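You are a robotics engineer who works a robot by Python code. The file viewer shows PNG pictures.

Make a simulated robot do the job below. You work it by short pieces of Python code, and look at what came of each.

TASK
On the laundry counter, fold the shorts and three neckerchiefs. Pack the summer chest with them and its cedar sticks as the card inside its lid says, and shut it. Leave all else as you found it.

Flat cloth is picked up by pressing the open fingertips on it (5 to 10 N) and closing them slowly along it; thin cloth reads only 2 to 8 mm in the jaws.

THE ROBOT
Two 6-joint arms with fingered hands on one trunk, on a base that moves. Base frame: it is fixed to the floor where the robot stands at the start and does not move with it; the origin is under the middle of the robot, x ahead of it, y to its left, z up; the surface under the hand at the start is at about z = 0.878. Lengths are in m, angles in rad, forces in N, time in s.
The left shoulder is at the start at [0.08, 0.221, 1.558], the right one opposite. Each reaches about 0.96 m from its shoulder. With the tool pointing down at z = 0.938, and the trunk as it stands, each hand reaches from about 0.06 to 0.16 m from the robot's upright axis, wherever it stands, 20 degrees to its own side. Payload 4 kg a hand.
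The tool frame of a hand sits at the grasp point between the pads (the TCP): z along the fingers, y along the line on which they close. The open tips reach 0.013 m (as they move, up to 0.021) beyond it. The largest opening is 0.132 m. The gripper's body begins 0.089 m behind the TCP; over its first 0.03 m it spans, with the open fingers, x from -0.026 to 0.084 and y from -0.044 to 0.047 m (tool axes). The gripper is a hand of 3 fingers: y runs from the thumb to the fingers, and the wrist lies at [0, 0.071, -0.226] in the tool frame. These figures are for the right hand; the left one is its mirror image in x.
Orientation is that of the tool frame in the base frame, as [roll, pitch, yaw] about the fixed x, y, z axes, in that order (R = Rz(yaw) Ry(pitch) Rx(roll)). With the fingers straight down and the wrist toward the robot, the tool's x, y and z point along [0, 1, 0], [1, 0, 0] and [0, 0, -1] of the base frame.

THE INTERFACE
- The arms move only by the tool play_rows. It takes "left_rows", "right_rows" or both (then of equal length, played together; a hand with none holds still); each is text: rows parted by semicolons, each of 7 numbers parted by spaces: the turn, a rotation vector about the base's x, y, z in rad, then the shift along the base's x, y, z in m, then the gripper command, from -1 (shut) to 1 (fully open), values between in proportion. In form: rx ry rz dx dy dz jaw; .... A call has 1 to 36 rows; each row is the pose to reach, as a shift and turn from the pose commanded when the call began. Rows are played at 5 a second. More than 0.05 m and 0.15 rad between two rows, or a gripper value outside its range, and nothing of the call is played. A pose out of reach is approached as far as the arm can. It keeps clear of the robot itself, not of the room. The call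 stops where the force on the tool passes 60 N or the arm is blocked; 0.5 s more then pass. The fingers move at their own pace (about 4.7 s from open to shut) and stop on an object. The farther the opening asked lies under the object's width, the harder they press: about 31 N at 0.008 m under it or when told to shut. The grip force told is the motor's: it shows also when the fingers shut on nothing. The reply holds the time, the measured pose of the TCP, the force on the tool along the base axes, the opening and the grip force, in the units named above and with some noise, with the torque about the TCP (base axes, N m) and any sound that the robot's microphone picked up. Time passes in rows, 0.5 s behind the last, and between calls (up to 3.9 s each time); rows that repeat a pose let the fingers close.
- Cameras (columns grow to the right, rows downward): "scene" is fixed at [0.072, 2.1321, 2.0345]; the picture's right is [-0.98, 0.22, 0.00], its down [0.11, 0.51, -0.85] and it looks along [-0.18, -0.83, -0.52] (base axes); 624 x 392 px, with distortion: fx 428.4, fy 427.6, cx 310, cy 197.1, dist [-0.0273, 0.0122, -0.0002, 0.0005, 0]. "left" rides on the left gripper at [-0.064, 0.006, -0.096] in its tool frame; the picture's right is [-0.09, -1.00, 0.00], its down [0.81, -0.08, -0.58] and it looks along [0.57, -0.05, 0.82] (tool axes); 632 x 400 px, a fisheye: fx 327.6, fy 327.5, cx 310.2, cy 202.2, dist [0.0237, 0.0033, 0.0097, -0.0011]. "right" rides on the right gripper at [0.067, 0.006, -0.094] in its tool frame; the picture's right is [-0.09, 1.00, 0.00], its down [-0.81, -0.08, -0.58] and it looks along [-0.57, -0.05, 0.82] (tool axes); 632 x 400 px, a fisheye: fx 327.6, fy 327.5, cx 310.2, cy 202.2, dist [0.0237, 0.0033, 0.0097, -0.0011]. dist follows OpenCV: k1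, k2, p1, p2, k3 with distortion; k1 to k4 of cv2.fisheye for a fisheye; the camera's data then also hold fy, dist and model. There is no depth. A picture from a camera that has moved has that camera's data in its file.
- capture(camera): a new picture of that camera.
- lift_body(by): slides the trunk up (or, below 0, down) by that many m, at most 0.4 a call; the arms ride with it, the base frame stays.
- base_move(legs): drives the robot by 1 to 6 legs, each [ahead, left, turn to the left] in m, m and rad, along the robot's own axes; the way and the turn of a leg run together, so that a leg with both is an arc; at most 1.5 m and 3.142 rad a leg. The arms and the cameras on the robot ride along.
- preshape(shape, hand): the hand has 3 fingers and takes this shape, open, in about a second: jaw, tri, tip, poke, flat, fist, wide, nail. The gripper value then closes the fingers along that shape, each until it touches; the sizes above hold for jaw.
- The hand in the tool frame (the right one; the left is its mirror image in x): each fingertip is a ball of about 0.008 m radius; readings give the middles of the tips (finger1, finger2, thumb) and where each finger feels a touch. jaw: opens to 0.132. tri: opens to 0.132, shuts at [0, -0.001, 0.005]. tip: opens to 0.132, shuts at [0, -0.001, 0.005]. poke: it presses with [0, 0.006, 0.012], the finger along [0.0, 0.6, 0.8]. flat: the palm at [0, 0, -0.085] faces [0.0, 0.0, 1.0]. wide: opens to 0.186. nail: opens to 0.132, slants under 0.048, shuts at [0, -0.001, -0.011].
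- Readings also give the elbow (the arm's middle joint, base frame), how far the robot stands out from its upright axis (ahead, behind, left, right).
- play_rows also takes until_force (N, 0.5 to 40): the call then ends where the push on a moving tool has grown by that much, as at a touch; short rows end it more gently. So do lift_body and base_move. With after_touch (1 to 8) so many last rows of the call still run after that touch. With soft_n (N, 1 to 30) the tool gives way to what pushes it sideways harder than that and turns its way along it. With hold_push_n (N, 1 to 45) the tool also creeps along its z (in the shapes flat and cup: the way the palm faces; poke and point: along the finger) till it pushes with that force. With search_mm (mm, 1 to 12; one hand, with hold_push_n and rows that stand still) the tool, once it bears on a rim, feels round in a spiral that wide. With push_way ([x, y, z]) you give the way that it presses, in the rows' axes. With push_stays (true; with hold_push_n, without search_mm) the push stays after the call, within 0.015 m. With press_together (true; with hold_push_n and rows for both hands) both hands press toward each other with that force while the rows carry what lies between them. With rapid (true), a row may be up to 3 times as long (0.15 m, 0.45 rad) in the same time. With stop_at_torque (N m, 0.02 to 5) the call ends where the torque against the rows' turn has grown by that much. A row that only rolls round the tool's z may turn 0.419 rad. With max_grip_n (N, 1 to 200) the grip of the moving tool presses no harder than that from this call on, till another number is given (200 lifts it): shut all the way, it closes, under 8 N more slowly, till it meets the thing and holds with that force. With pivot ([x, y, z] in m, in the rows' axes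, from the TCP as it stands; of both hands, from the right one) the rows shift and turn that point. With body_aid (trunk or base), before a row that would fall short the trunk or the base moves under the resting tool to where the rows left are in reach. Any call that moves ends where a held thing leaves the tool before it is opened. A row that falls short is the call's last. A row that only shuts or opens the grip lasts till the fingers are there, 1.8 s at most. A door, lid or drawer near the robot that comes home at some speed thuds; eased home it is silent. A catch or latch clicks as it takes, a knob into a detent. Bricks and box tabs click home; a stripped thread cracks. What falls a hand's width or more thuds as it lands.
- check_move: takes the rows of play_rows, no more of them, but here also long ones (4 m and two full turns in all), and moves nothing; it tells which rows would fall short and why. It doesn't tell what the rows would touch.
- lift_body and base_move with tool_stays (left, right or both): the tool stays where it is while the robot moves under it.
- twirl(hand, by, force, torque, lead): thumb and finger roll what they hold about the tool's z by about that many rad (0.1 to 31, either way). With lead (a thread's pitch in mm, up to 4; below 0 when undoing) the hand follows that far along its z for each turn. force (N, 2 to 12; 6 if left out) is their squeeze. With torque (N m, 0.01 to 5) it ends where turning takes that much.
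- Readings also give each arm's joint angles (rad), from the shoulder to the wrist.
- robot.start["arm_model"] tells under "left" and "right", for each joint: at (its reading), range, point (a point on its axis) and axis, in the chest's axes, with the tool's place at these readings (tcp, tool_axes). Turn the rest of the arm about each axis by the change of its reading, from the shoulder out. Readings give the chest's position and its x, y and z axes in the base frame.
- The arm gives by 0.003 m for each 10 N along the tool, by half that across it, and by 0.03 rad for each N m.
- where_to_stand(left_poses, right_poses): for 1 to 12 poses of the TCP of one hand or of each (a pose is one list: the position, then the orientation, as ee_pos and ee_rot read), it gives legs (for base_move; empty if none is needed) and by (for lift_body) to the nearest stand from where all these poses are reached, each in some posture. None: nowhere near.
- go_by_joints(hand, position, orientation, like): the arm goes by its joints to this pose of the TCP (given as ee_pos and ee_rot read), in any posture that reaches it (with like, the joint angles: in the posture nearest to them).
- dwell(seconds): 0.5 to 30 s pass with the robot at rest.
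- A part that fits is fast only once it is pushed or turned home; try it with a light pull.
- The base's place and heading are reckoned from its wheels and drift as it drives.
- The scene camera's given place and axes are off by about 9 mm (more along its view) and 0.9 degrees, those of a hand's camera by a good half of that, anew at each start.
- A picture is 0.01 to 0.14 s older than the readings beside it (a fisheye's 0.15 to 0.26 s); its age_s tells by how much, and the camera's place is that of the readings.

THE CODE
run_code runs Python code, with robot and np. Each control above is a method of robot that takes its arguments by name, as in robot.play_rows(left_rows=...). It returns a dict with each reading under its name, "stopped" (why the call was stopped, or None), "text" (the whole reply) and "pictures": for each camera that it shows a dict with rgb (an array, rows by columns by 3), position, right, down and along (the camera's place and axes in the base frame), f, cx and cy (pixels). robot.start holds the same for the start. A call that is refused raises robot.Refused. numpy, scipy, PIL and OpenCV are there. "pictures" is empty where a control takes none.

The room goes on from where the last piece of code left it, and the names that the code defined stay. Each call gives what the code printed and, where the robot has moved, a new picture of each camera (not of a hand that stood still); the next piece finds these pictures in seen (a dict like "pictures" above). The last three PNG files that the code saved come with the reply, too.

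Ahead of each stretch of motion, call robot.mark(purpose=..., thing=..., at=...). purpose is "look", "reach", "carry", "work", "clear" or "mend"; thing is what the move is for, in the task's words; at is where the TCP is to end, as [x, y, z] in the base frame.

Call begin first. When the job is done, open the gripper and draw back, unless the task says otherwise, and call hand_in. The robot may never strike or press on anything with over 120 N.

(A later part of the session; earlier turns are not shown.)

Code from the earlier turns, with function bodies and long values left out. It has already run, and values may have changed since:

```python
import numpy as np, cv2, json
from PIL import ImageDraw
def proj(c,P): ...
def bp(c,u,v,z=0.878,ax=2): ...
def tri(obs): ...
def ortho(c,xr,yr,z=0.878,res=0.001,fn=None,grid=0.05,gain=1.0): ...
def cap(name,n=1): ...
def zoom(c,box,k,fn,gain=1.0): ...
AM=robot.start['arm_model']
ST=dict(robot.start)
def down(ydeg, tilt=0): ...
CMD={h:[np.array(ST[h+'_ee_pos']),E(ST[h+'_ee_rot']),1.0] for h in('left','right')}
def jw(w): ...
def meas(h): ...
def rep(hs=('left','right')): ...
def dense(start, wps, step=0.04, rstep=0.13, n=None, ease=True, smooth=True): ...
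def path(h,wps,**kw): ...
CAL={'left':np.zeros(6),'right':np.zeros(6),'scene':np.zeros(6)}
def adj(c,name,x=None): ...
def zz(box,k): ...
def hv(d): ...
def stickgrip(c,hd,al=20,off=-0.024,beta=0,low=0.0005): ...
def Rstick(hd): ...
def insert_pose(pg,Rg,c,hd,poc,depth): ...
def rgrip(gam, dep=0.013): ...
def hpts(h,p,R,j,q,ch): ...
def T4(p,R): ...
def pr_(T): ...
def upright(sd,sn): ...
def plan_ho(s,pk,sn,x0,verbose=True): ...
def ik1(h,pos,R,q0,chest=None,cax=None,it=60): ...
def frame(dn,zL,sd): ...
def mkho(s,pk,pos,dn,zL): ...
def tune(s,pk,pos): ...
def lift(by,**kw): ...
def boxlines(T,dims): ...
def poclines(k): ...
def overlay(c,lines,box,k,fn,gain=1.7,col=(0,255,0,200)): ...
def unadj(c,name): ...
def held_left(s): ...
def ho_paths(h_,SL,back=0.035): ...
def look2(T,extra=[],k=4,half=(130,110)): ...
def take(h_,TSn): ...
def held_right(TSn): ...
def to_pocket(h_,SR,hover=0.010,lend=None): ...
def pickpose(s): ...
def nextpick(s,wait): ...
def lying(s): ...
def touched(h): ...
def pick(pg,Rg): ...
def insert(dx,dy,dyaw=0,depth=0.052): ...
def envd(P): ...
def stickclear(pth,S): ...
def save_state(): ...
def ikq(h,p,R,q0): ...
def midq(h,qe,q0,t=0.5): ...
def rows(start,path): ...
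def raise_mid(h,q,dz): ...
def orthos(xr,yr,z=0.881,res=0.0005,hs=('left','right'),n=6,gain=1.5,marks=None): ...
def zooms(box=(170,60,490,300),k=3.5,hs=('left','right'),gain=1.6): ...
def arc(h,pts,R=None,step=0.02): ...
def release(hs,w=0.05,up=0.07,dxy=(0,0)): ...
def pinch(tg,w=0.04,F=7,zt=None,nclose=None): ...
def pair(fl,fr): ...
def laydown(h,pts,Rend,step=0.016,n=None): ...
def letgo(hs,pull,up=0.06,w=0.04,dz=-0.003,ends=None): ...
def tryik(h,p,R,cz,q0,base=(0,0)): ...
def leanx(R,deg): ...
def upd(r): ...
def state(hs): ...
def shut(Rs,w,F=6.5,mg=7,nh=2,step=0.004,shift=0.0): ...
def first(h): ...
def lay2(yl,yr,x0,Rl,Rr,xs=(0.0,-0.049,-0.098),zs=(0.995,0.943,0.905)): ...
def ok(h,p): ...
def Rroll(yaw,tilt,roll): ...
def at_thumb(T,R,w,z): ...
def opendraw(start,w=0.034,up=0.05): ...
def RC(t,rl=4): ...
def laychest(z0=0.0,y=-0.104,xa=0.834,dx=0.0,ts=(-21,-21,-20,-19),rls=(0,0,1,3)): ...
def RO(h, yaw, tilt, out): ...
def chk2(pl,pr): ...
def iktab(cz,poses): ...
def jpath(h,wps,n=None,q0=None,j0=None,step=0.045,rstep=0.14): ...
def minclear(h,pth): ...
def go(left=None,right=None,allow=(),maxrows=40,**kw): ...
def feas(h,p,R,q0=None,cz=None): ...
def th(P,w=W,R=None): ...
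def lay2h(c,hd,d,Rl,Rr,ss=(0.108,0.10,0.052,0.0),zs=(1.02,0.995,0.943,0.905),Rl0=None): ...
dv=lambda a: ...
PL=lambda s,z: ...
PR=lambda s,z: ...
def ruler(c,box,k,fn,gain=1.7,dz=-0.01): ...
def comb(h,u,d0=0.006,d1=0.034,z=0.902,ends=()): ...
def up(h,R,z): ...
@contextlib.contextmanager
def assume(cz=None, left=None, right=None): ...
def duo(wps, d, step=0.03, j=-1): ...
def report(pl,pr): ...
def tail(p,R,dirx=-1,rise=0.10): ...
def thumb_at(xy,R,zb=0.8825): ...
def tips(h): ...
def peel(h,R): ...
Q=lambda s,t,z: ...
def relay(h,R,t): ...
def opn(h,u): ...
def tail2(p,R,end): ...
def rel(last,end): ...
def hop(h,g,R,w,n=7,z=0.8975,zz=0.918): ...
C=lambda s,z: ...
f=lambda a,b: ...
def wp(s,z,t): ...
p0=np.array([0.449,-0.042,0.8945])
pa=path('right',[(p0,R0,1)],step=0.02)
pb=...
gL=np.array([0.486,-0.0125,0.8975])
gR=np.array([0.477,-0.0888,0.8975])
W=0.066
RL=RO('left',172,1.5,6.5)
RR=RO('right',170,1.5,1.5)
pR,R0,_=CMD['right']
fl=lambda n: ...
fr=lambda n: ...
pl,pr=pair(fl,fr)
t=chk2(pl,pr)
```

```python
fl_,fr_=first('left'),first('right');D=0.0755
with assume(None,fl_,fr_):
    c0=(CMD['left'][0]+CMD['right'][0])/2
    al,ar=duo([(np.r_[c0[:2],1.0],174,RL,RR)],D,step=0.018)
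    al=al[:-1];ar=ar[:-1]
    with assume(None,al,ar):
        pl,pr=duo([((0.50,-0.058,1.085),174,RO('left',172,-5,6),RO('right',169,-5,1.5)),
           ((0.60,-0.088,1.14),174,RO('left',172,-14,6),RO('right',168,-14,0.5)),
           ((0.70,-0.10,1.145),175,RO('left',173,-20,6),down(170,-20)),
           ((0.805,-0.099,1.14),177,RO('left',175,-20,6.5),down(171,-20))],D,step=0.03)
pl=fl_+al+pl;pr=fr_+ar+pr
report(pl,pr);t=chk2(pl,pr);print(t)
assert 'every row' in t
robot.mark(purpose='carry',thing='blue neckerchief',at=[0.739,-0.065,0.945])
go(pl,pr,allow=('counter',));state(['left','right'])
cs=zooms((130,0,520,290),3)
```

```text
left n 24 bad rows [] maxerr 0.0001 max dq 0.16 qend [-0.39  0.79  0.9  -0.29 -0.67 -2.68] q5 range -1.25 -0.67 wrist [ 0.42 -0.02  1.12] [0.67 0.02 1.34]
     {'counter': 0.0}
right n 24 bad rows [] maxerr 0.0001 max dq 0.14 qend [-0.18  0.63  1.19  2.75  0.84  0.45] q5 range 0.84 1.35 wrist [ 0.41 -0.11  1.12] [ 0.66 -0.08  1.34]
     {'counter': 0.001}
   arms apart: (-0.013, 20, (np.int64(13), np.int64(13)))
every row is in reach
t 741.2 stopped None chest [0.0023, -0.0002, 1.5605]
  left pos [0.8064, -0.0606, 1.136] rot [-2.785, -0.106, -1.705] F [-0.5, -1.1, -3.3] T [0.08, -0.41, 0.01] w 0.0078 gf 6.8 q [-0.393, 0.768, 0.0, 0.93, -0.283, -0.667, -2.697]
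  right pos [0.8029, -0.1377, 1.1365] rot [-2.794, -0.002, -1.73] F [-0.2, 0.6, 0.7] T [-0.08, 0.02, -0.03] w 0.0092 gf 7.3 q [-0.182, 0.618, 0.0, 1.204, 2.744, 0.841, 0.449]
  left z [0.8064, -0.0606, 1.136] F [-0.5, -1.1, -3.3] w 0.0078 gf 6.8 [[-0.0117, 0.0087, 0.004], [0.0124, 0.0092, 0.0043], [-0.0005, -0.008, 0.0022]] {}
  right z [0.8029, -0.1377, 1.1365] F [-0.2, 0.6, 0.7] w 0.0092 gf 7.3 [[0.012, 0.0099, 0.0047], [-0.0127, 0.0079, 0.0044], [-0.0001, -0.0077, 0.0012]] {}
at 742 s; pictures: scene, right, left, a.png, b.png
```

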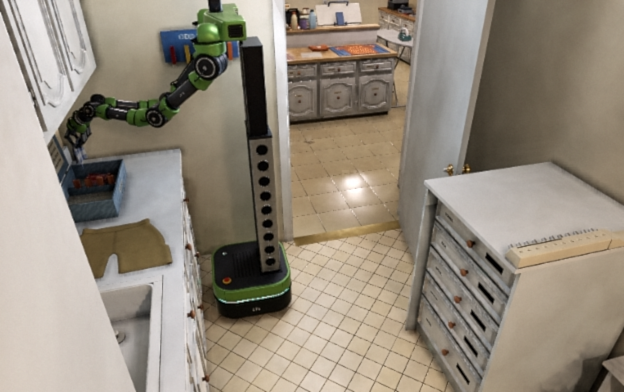

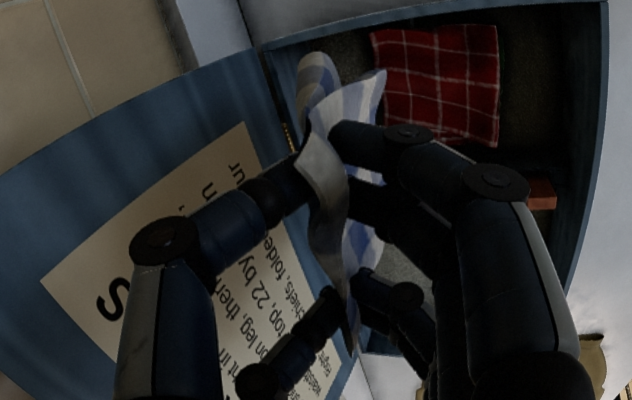

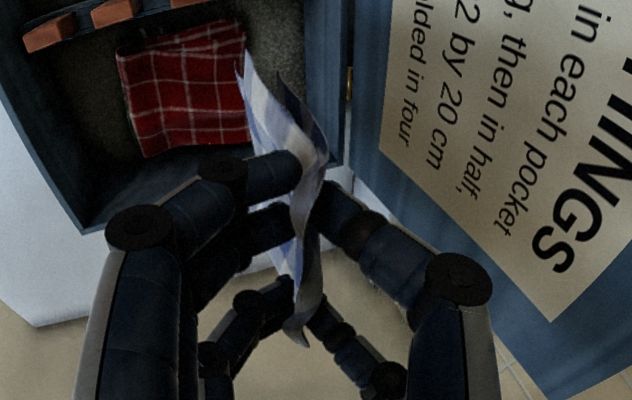

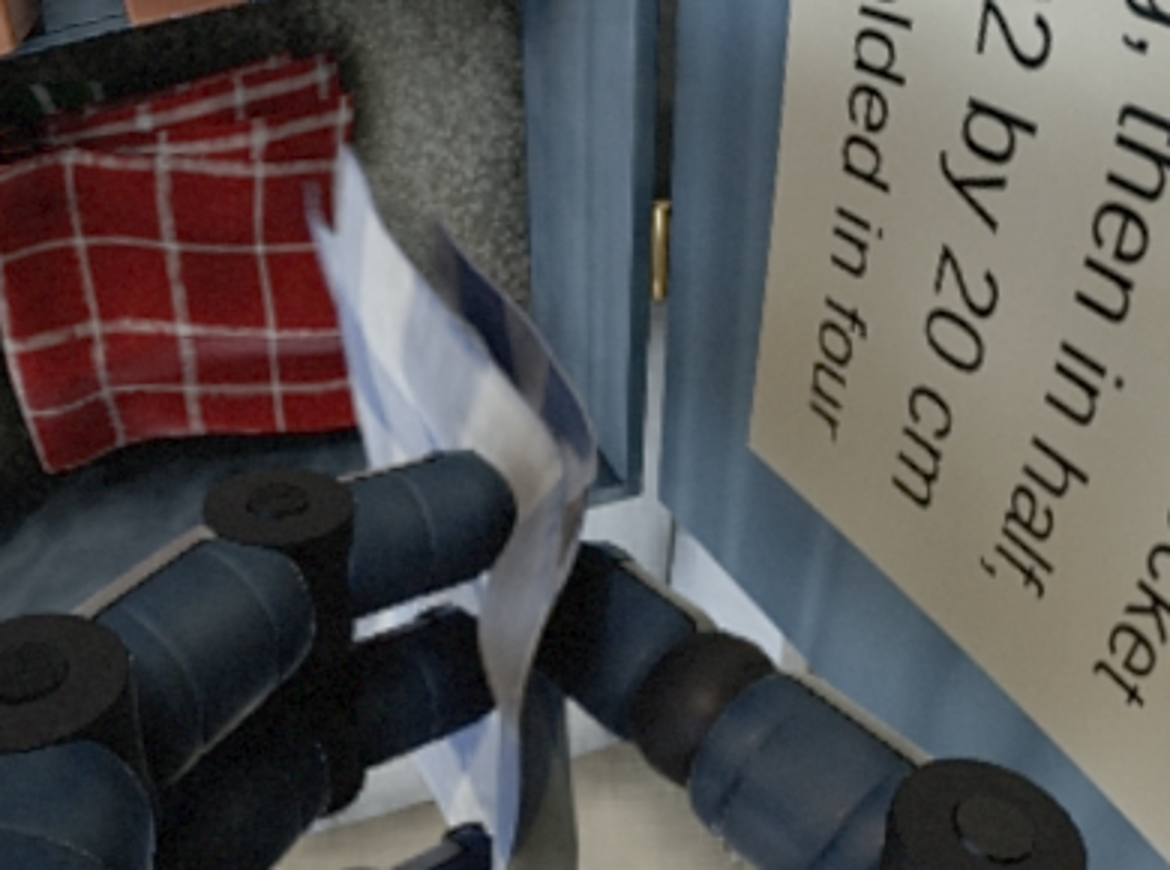

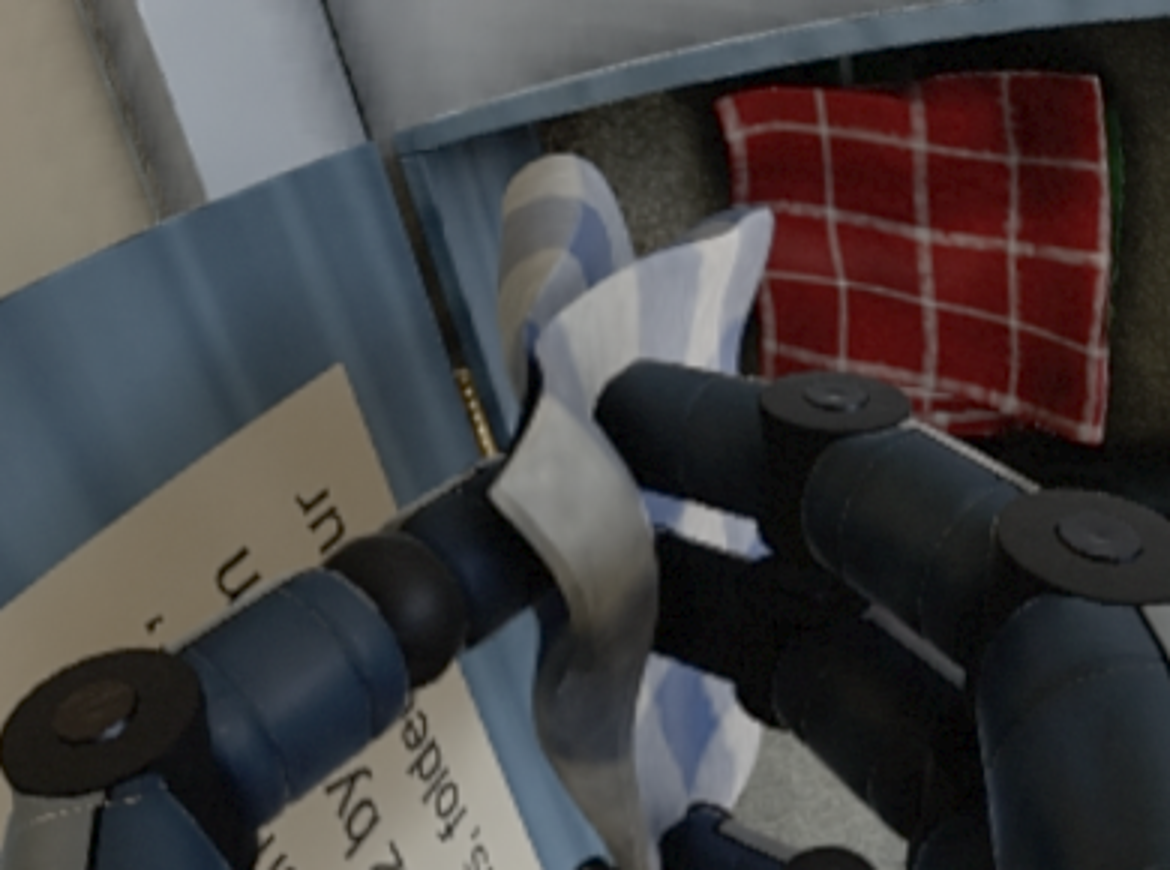

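```python
A=RO('left',175,-17,6.5);B=down(171,-17)
mk=lambda:duo([((0.833,-0.10,1.042),177,A,B),((0.818,-0.101,1.02),177,A,B),((0.787,-0.102,1.004),177,A,B),((0.76,-0.103,0.977),177,A,B),((0.736,-0.104,0.949),177,RO('left',172,-6,6.5),down(167,-6))],D,step=0.012)
with assume(1.5605-0.088):
    ql,qr=mk();report(ql,qr);assert ok('left',ql) and ok('right',qr)
lift(-0.088)
ql,qr=mk();t=chk2(ql,qr);print(t)
assert 'every row' in t
go(ql,qr);state(['left','right'])
cs=zooms((100,0,540,330),2.6,gain=1.9)
```

```text
left n 15 bad rows [] maxerr 0.0002 max dq 0.17 qend [-0.41  0.74  0.77 -0.17 -0.72 -2.75] q5 range -0.72 -0.53 wrist [ 0.63 -0.03  1.16] [ 0.7  -0.02  1.24]
     {'sticks': 0.022}
right n 15 bad rows [] maxerr 0.0002 max dq 0.11 qend [-0.18  0.55  1.12  2.78  0.94  0.51] q5 range 0.77 0.94 wrist [ 0.63 -0.12  1.17] [ 0.7  -0.11  1.24]
     {'chest': 0.02}
   arms apart: (-0.013, 0, (np.int64(13), np.int64(13)))
t 743.8 stopped None chest [0.0023, -0.0003, 1.4729]
  left pos [0.8069, -0.0611, 1.0487] rot [-2.785, -0.106, -1.705] F [-0.2, 0.0, -2.9] T [-0.04, -0.34, -0.08] w 0.0078 gf 6.8 q [-0.394, 0.77, 0.0, 0.927, -0.284, -0.667, -2.695]
  right pos [0.8037, -0.1376, 1.0494] rot [-2.793, -0.002, -1.73] F [0.2, 0.3, 0.3] T [-0.04, 0.04, -0.02] w 0.0092 gf 7.7 q [-0.182, 0.621, 0.0, 1.203, 2.742, 0.841, 0.449]
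every row is in reach
t 747.4 stopped None chest [0.0026, -0.0003, 1.4728]
  left pos [0.738, -0.0662, 0.9484] rot [-3.041, -0.115, -1.718] F [-0.2, 0.7, -2.5] T [-0.11, -0.21, -0.07] w 0.0078 gf 7.5 q [-0.414, 0.737, 0.0, 0.784, -0.169, -0.728, -2.747]
  right pos [0.7335, -0.1413, 0.9484] rot [-3.04, -0.002, -1.796] F [0.5, 0.5, 0.6] T [-0.08, 0.1, -0.02] w 0.0092 gf 6.6 q [-0.178, 0.541, 0.0, 1.129, 2.784, 0.941, 0.504]
  left z [0.738, -0.0662, 0.9484] F [-0.2, 0.7, -2.5] w 0.0078 gf 7.5 [[-0.0117, 0.0087, 0.004], [0.0124, 0.0092, 0.0043], [-0.0005, -0.008, 0.0022]] {}
  right z [0.7335, -0.1413, 0.9484] F [0.5, 0.5, 0.6] w 0.0092 gf 6.6 [[0.012, 0.0099, 0.0047], [-0.0127, 0.0079, 0.0044], [-0.0001, -0.0077, 0.0012]] {}
at 747 s; pictures: scene, right, left, a.png, b.png
```

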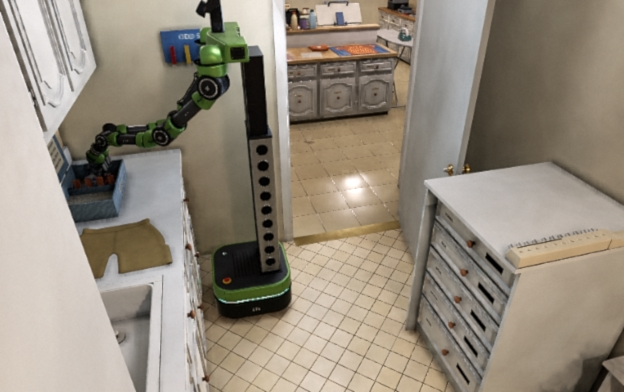

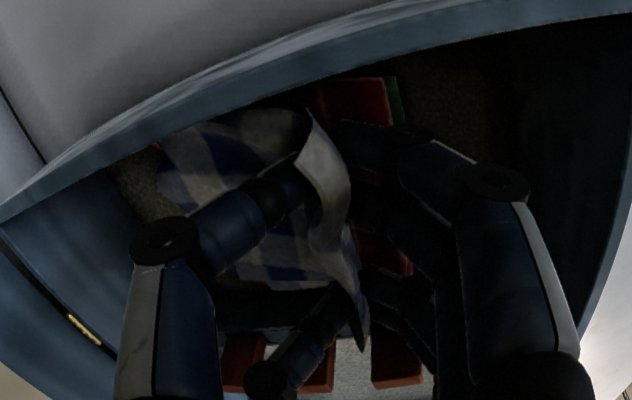

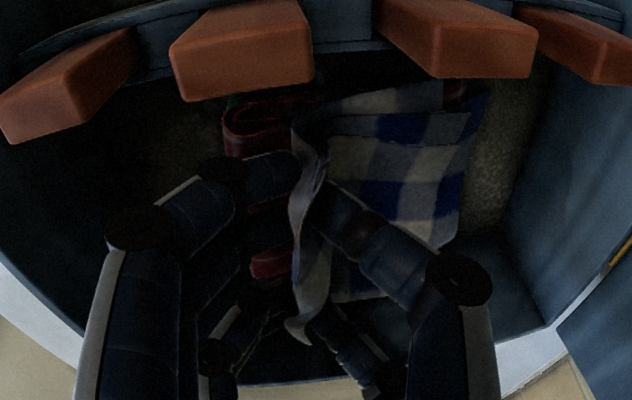

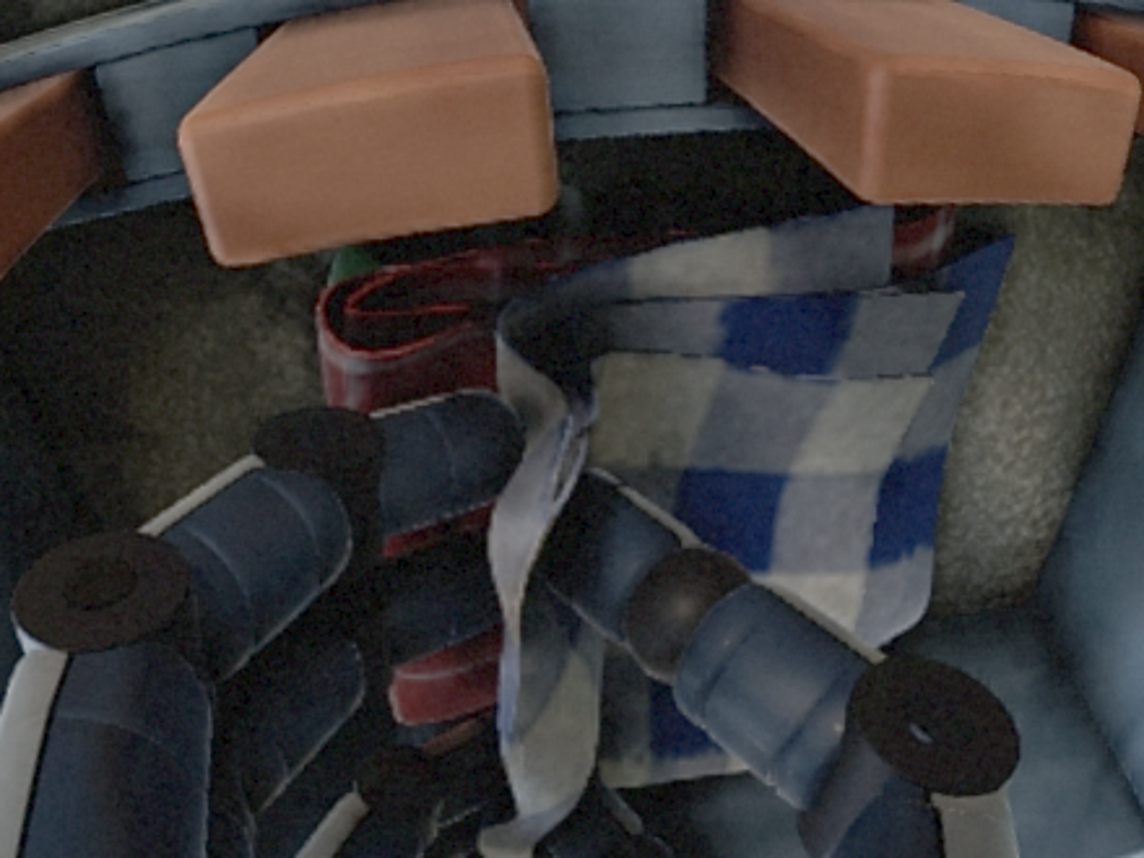

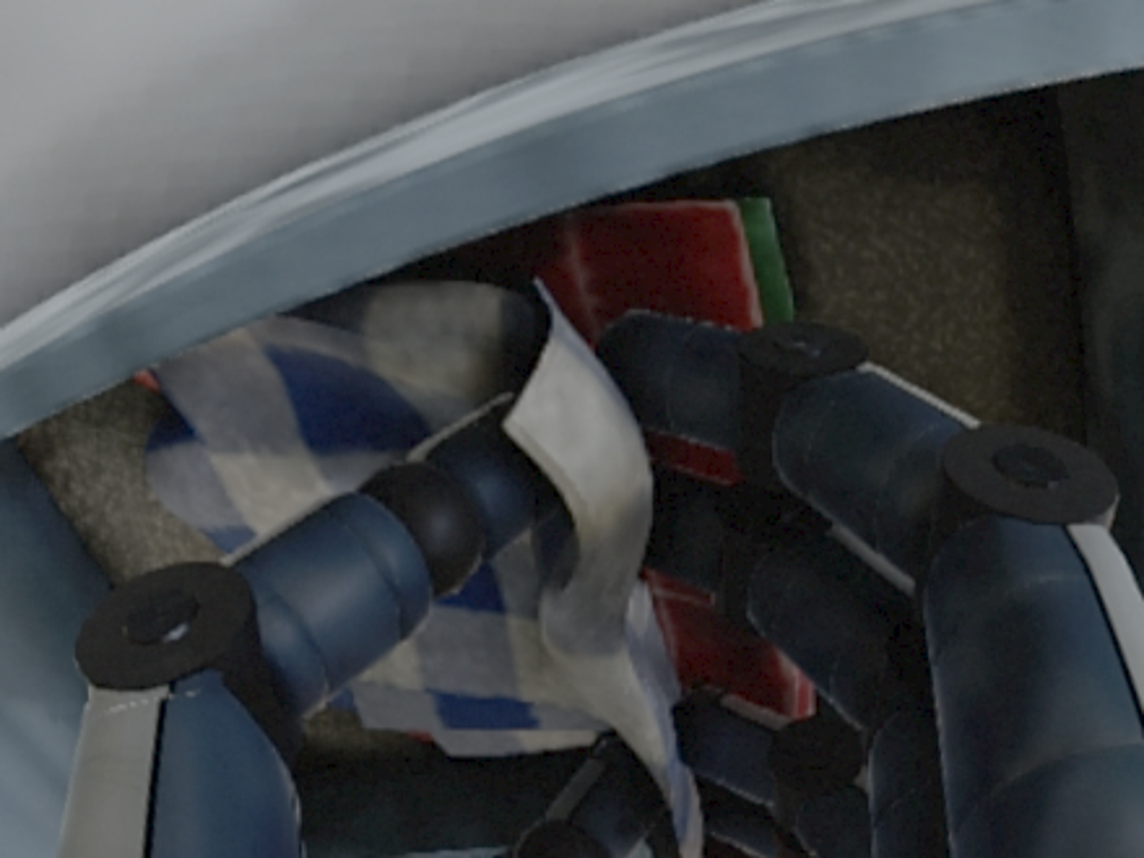

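```python
robot.mark(purpose='clear',thing='blue neckerchief',at=[0.71,-0.065,1.06])
pl=tail(CMD['left'][0]-[0,0,0.001],CMD['left'][1],rise=0.11);pr=tail(CMD['right'][0]-[0,0,0.001],CMD['right'][1],rise=0.11)
report(pl,pr);t=chk2(pl,pr);print(t)
assert 'every row' in t
go(pl,pr)
cs=zooms((100,0,540,330),2.6)
```

```text
left n 11 bad rows [] maxerr 0.0002 max dq 0.06 qend [-0.43  0.65  1.25 -0.14 -1.11 -2.8 ] q5 range -1.11 -0.72 wrist [ 0.62 -0.03  1.16] [ 0.65 -0.03  1.27]
     {'chest': 0.019, 'div': 0.027, 'sticks': 0.02}
right n 11 bad rows [] maxerr 0.0002 max dq 0.06 qend [-0.19  0.51  1.5   2.83  1.27  0.39] q5 range 0.94 1.27 wrist [ 0.61 -0.12  1.17] [ 0.64 -0.12  1.27]
     {'chest': 0.012}
   arms apart: (-0.011, 10, (np.int64(13), np.int64(13)))
every row is in reach
t 750.0 stopped None chest [0.0024, -0.0003, 1.4728]
  left pos [0.7091, -0.066, 1.0575] rot [-3.041, -0.113, -1.718] F [0.2, 0.3, -2.8] T [-0.08, -0.15, -0.1] w 0.0329 gf 0.1 q [-0.433, 0.653, 0.0, 1.255, -0.141, -1.112, -2.8]
  right pos [0.7047, -0.1414, 1.0576] rot [-3.04, 0.0, -1.796] F [0.2, 0.5, 0.0] T [-0.1, 0.04, -0.03] w 0.0322 gf 0.1 q [-0.187, 0.51, 0.0, 1.504, 2.834, 1.269, 0.389]
at 750 s; pictures: scene, right, left, a.png, b.png
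```

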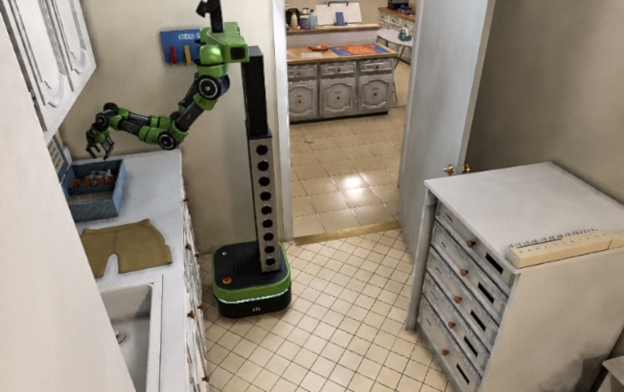

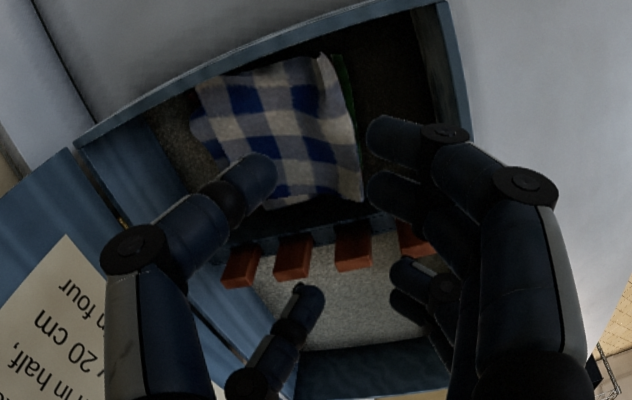

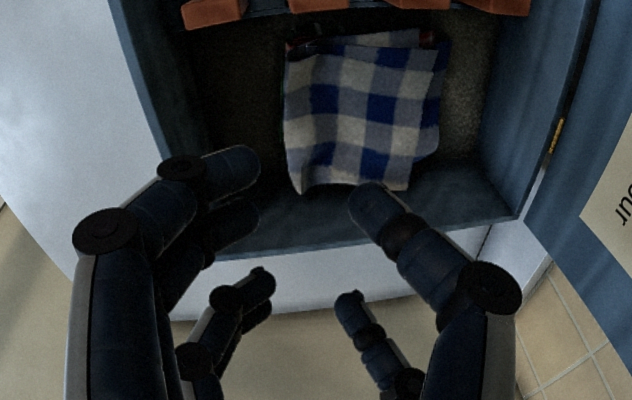

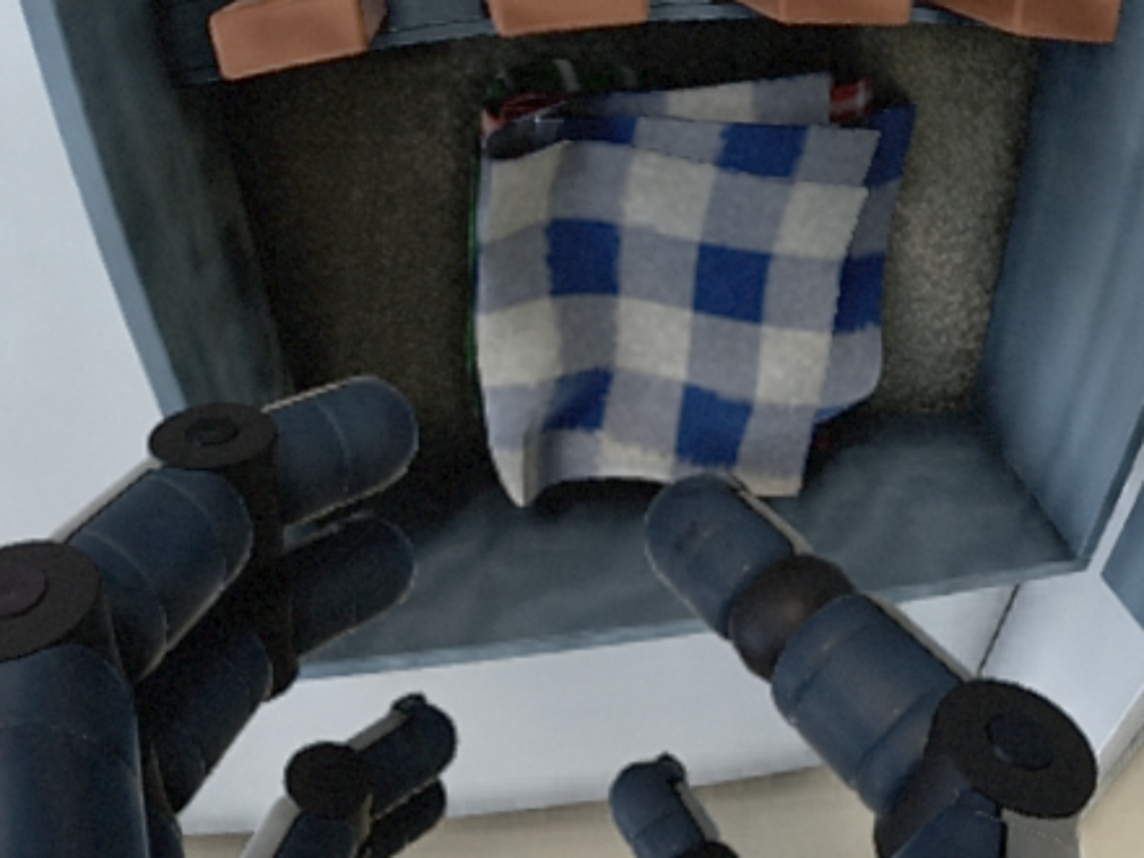

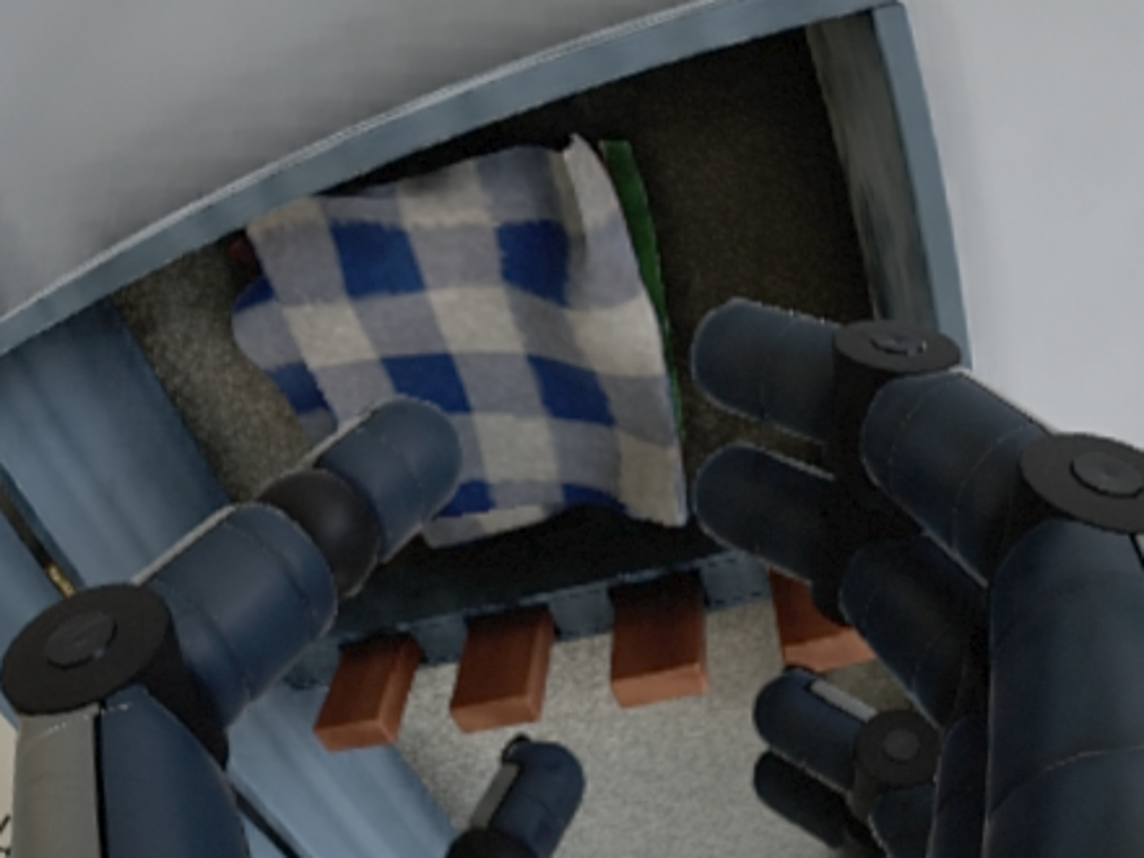

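```python
L,Rr=cs['left'],cs['right']
f=lambda a,b:np.round(tri([(L,100+a[0]/2.6,a[1]/2.6),(Rr,100+b[0]/2.6,b[1]/2.6)])[0],3)
print(f((484,160),(682,522)),f((522,503),(574,137)),f((800,494),(245,228)),f((694,314),(462,412)),f((828,76),(428,546)))
c=cap('scene',10);cS=c
zoom(c,(70,200,190,300),9,'a.png',1.2)
im=ortho(adj(c,'scene') if 'scene' in CAL else c,(0.28,0.95),(0.2,0.85),z=0.883,res=0.0007,gain=1.3);im.save('b.png')
print(CAL.keys(), ST['trunk travel left (down, up)'])
```

```text
[ 0.708 -0.048  0.946] [ 0.709 -0.166  0.935] [ 0.806 -0.172  0.936] [ 0.763 -0.098  0.939] [ 0.806 -0.036  0.912]
dict_keys(['left', 'right', 'scene']) [-0.724, 0.116]
at 750 s; pictures: a.png, b.png
```

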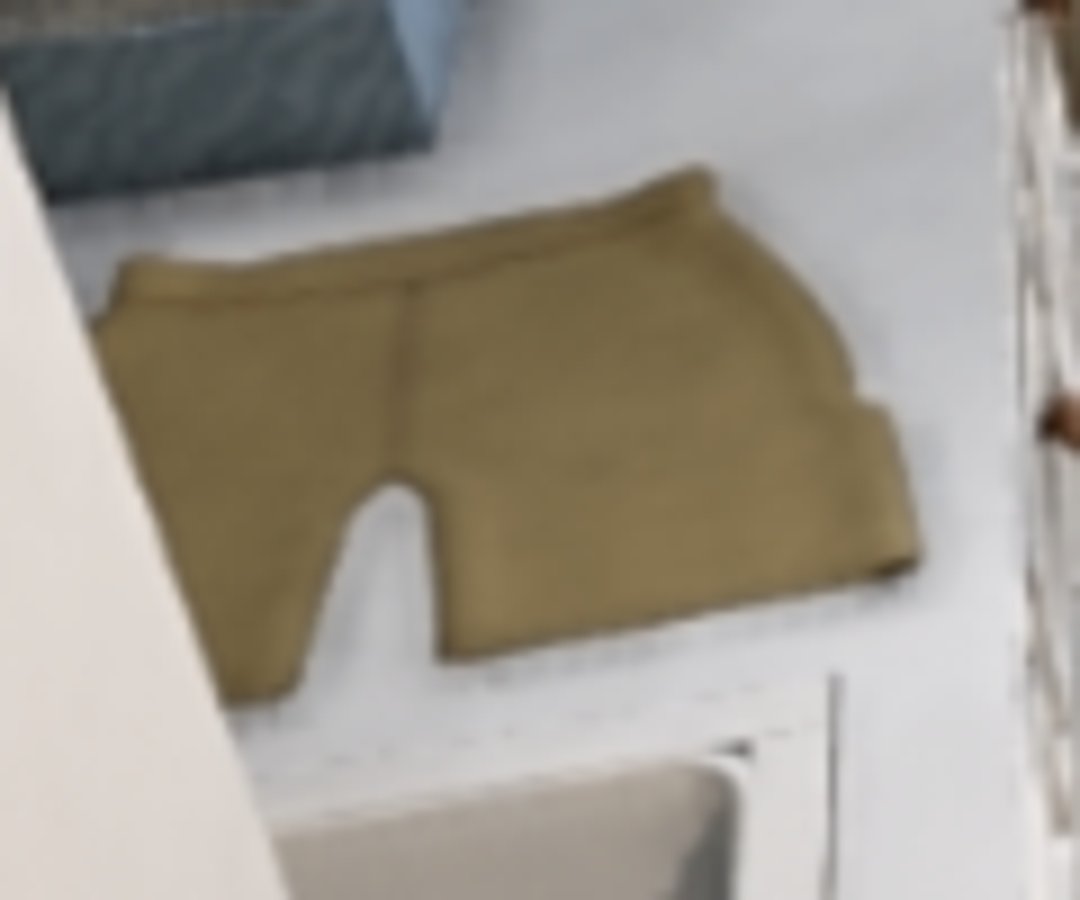

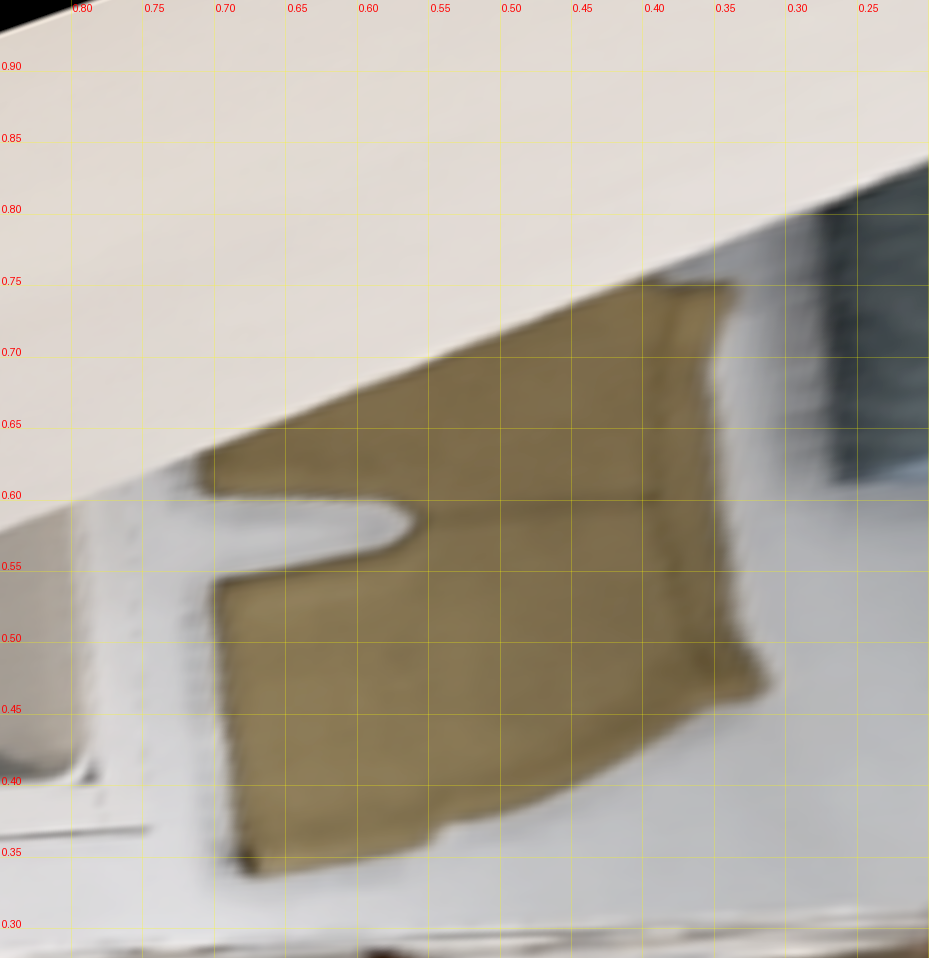

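```python
print([ (k,ST[k]) for k in ST if 'stand' in k or 'base' in k])
c=adj(cS,'scene')
im=zoom(c,(170,220,310,392),6,'a.png',1.3)
d=ImageDraw.Draw(im)
def P2(p): u=proj(c,np.array([p],float))[0];return ((u[0]-170+0.5)*6,(u[1]-220+0.5)*6)
for y in np.arange(-0.3,1.21,0.1):
    xe=0.327-0.06*y
    for p,col in(((xe,y,0.88),'red'),((xe,y,0.0),'blue'),((xe+0.03,y,0.1),'cyan'),((xe,y,0.25),'green')):
        u=P2(p);d.ellipse([u[0]-3,u[1]-3,u[0]+3,u[1]+3],outline=col)
im.save('b.png')
```

```text
[('stands out', [0.77, 0.29, 0.32, 0.3])]
at 750 s; pictures: a.png, b.png
```

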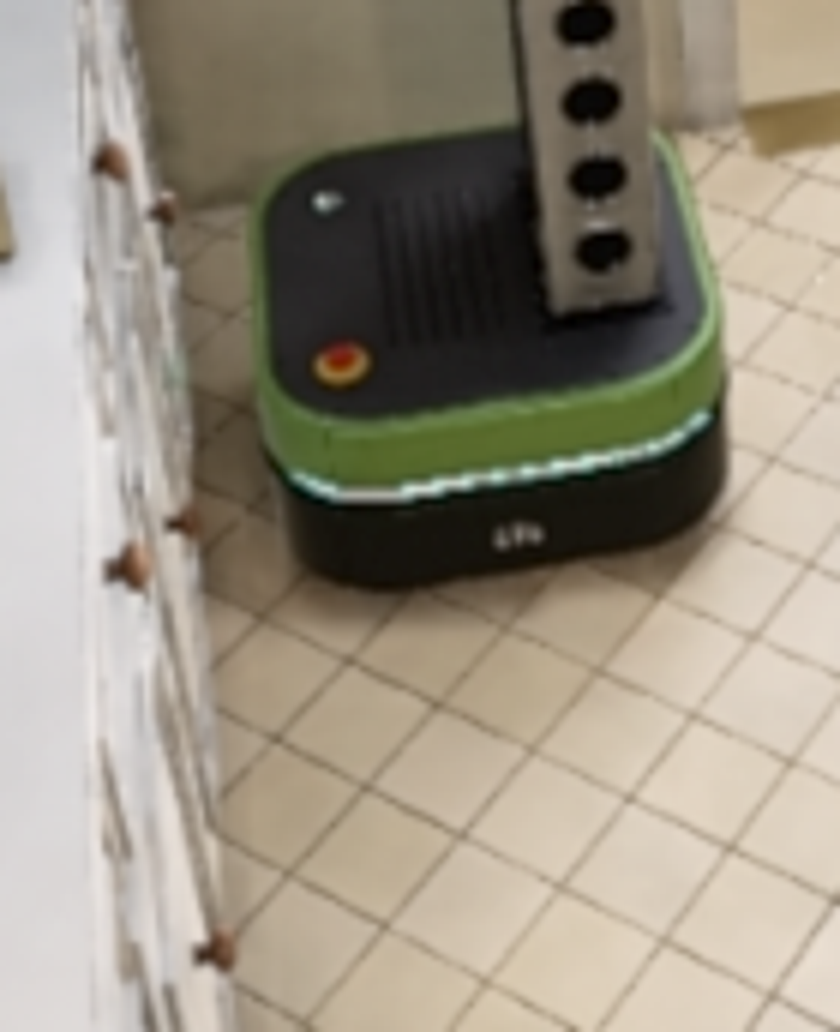

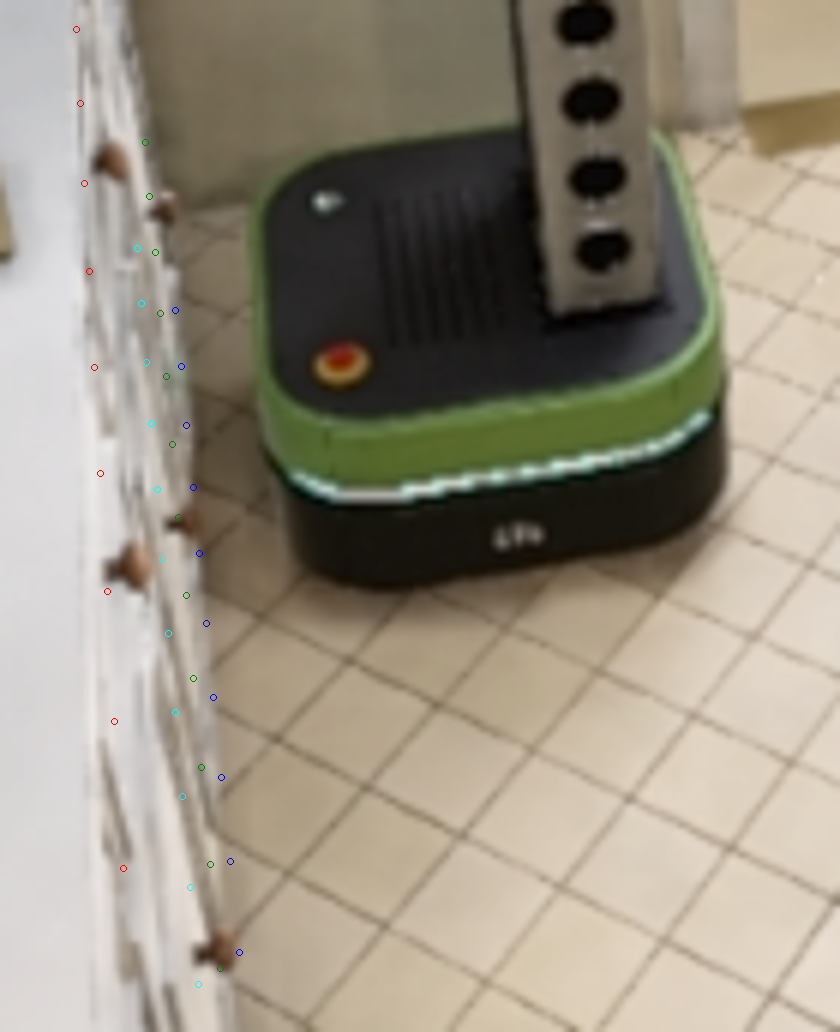

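```python
def feasb(h,p,R,b,q0):
    q,e=ik1(h,np.array(p,float),R,np.array(q0,float),np.array(b,float),it=200);return q if e<1e-3 else None
qL=np.array(ST['left_joint angles']);qR=np.array(ST['right_joint angles'])
print([np.round(AM[h]['range'],2).tolist() for h in('left','right')])
def yawr(h,p,b,tilt=1.5,out=0):
    q0=qL if h=='left' else qR;o=[]
    for y in range(120,260,2):
        if feasb(h,p,RO(h,y,tilt,out),b,q0) is not None: o.append(y)
    return (o[0],o[-1]) if o else None
for by in (0.45,0.55):
  for cz in (1.34,1.40):
    b=(-0.043*by,by,cz)
    print(b,'L far',yawr('left',(0.80,0.69,0.893),b),'R far',yawr('right',(0.755,0.39,0.893),b),'L near',yawr('left',(0.345,0.655,0.905),b),'R near',yawr('right',(0.44,0.37,0.905),b))
```

```text
[[[-1.87, 1.87], [-1.15, 2.16], [0.0, 0.0], [0.03, 2.57], [-2.86, 2.86], [-2.01, 2.01], [-3.0, 3.0]], [[-1.87, 1.87], [-1.15, 2.16], [0.0, 0.0], [0.03, 2.57], [-2.86, 2.86], [-2.01, 2.01], [-3.0, 3.0]]]
(-0.01935, 0.45, 1.34) L far (188, 212) R far (130, 172) L near (186, 250) R near (122, 178)
(-0.01935, 0.45, 1.4) L far None R far (154, 174) L near (184, 258) R near (120, 178)
(-0.02365, 0.55, 1.34) L far (180, 188) R far (120, 164) L near (166, 232) R near (120, 164)
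(-0.02365, 0.55, 1.4) L far None R far (134, 166) L near (166, 246) R near (120, 164)
at 750 s; pictures: none, as the robot has not moved
```

```python
for z in (0.2,0.25,0.3): print(z,np.round(bp(c,170+250/6,220+250/6,z=z),3),np.round(bp(c,170+258/6,220+385/6,z=z),3),np.round(bp(c,170+722/6,220+320/6,z=z),3))
for uv in [(186,300),(195,480),(215,720),(230,900)]: print([np.round(bp(c,170+uv[0]/6,220+uv[1]/6,z=z),3).tolist() for z in (0,0.1)])
for by in (0.5,0.56):
  for cz in (1.24,1.30):
    b=(-0.043*by,by,cz)
    print(b,'L far',yawr('left',(0.80,0.69,0.893),b,4),'R far',yawr('right',(0.755,0.39,0.893),b,4),'L mid',yawr('left',(0.58,0.67,1.08),b,-10),'R mid',yawr('right',(0.6,0.38,1.02),b,-10),'L near',yawr('left',(0.33,0.655,0.905),b,-5),'R near',yawr('right',(0.42,0.37,0.905),b,-5))
```

```text
0.2 [ 0.235 -0.139  0.2  ] [0.232 0.081 0.2  ] [-0.252  0.086  0.2  ]
0.25 [ 0.23  -0.077  0.25 ] [0.228 0.137 0.25 ] [-0.243  0.142  0.25 ]
0.3 [ 0.226 -0.015  0.3  ] [0.224 0.193 0.3  ] [-0.234  0.198  0.3  ]
[[0.329, -0.31, 0.0], [0.317, -0.19, 0.1]]
[[0.322, -0.005, 0.0], [0.309, 0.1, 0.1]]
[[0.305, 0.333, 0.0], [0.294, 0.422, 0.1]]
[[0.295, 0.546, 0.0], [0.284, 0.624, 0.1]]
(-0.0215, 0.5, 1.24) L far (186, 230) R far (120, 164) L mid (194, 222) R mid (122, 172) L near None R near (136, 176)
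(-0.0215, 0.5, 1.3) L far (184, 212) R far (120, 164) L mid (188, 238) R mid (120, 172) L near (204, 232) R near (122, 176)
(-0.02408, 0.56, 1.24) L far (180, 214) R far (120, 158) L mid (186, 222) R mid (120, 166) L near (204, 206) R near (128, 166)
(-0.02408, 0.56, 1.3) L far (180, 190) R far (120, 160) L mid (182, 234) R mid (120, 166) L near (164, 222) R near (120, 166)
at 750 s; pictures: none, as the robot has not moved
```

```python
for by in (0.53,0.58):
  for cz in (1.32,1.35):
    b=(-0.005,by,cz)
    print(b,'L far',yawr('left',(0.80,0.69,0.893),b,4),'R far',yawr('right',(0.755,0.39,0.893),b,4),'L mid',yawr('left',(0.58,0.67,1.08),b,-10),'R mid',yawr('right',(0.6,0.38,1.02),b,-10),'L near',yawr('left',(0.33,0.655,0.905),b,-5),'R near',yawr('right',(0.42,0.37,0.905),b,-5))
    def yr2(p):
        o=[y for y in range(60,220,2) if feasb('right',p,down(y,0.5),b,qR) is not None];return o[0],o[-1]
    print('   twist',yr2((0.49,0.52,0.895)),yr2((0.53,0.5,0.895)))
```

```text
(-0.005, 0.53, 1.32) L far (182, 222) R far (120, 162) L mid (184, 236) R mid (120, 170) L near (186, 228) R near (120, 172)
   twist (124, 184) (116, 180)
(-0.005, 0.53, 1.35) L far (182, 210) R far (120, 162) L mid (184, 240) R mid (120, 170) L near (166, 234) R near (120, 172)
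   twist (118, 184) (110, 180)
(-0.005, 0.58, 1.32) L far (178, 210) R far (120, 158) L mid (180, 232) R mid (120, 164) L near (158, 220) R near (120, 164)
   twist (120, 178) (112, 174)
(-0.005, 0.58, 1.35) L far (178, 194) R far (120, 158) L mid (178, 236) R mid (120, 164) L near (158, 226) R near (120, 164)
   twist (114, 178) (108, 174)
at 750 s; pictures: none, as the robot has not moved
```

```python
def drive(legs,**kw):
    r=robot.base_move(legs=legs,**kw);upd(r)
    for h in CMD: CMD[h]=[*meas(h),CMD[h][2]]
    rep();return r
robot.mark(purpose='reach',thing='shorts',at=[0.70,0.474,1.057])
r=drive([[-0.005,0.54,0]])
print(r['text'][:1500])
cs=orthos((0.28,0.95),(0.2,0.85),z=0.885,res=0.0007,gain=1.5)
```

```text
t 753.5 stopped None chest [-0.0012, 0.5323, 1.4728]
  left pos [0.7051, 0.465, 1.057] rot [-3.041, -0.115, -1.72] F [-0.5, 0.0, -2.9] T [-0.04, -0.26, -0.05] w 0.0329 gf 0.1 q [-0.433, 0.653, 0.0, 1.253, -0.141, -1.11, -2.798]
  right pos [0.7009, 0.3899, 1.0576] rot [-3.04, -0.002, -1.798] F [0.2, 0.5, 0.1] T [-0.07, 0.02, -0.02] w 0.0322 gf 0.0 q [-0.187, 0.51, 0.0, 1.503, 2.834, 1.269, 0.389]
time: 753.5
left_ee_pos: [0.7051, 0.465, 1.057]
left_ee_rot: [-3.041, -0.115, -1.72]
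left_ft_force: [-0.5, 0.0, -2.9]
left_wrist_torque: [-0.04, -0.26, -0.05]
left_grip_width: 0.0329
left_gripper_force: 0.1
left_shape: tip
left_fingertips: [[-0.0112, 0.0252, 0.0054], [0.012, 0.0255, 0.0048], [0.0003, -0.0257, 0.004]]
left_joint angles: [-0.433, 0.653, 0.0, 1.253, -0.141, -1.11, -2.798]
left_elbow: [0.31, 0.644, 1.197]
right_ee_pos: [0.7009, 0.3899, 1.0576]
right_ee_rot: [-3.04, -0.002, -1.798]
right_ft_force: [0.2, 0.5, 0.1]
right_wrist_torque: [-0.07, 0.02, -0.02]
right_grip_width: 0.0322
right_gripper_force: 0.0
right_shape: jaw
right_fingertips: [[0.0125, 0.0232, 0.005], [-0.0113, 0.0232, 0.0048], [0.0002, -0.0265, 0.004]]
right_joint angles: [-0.187, 0.51, 0.0, 1.503, 2.834, 1.269, 0.389]
right_elbow: [0.288, 0.351, 1.163]
trunk travel left (down, up): [-0.724, 0.116]
robot x, y, heading: [-0.0079, 0.5326, -0.001]
stands out: [0.77, 0.29, 0.32, 0.3]
chest position: [-0.0012, 0.5323, 1.4728]
chest axes: [[1.0, -0.0015, -0.0017], [0.0015, 1.0, -0.0004], [0.0017, 0.0004, 1.0]]
at 753 s; pictures: scene, right, left, a.png, b.png
```

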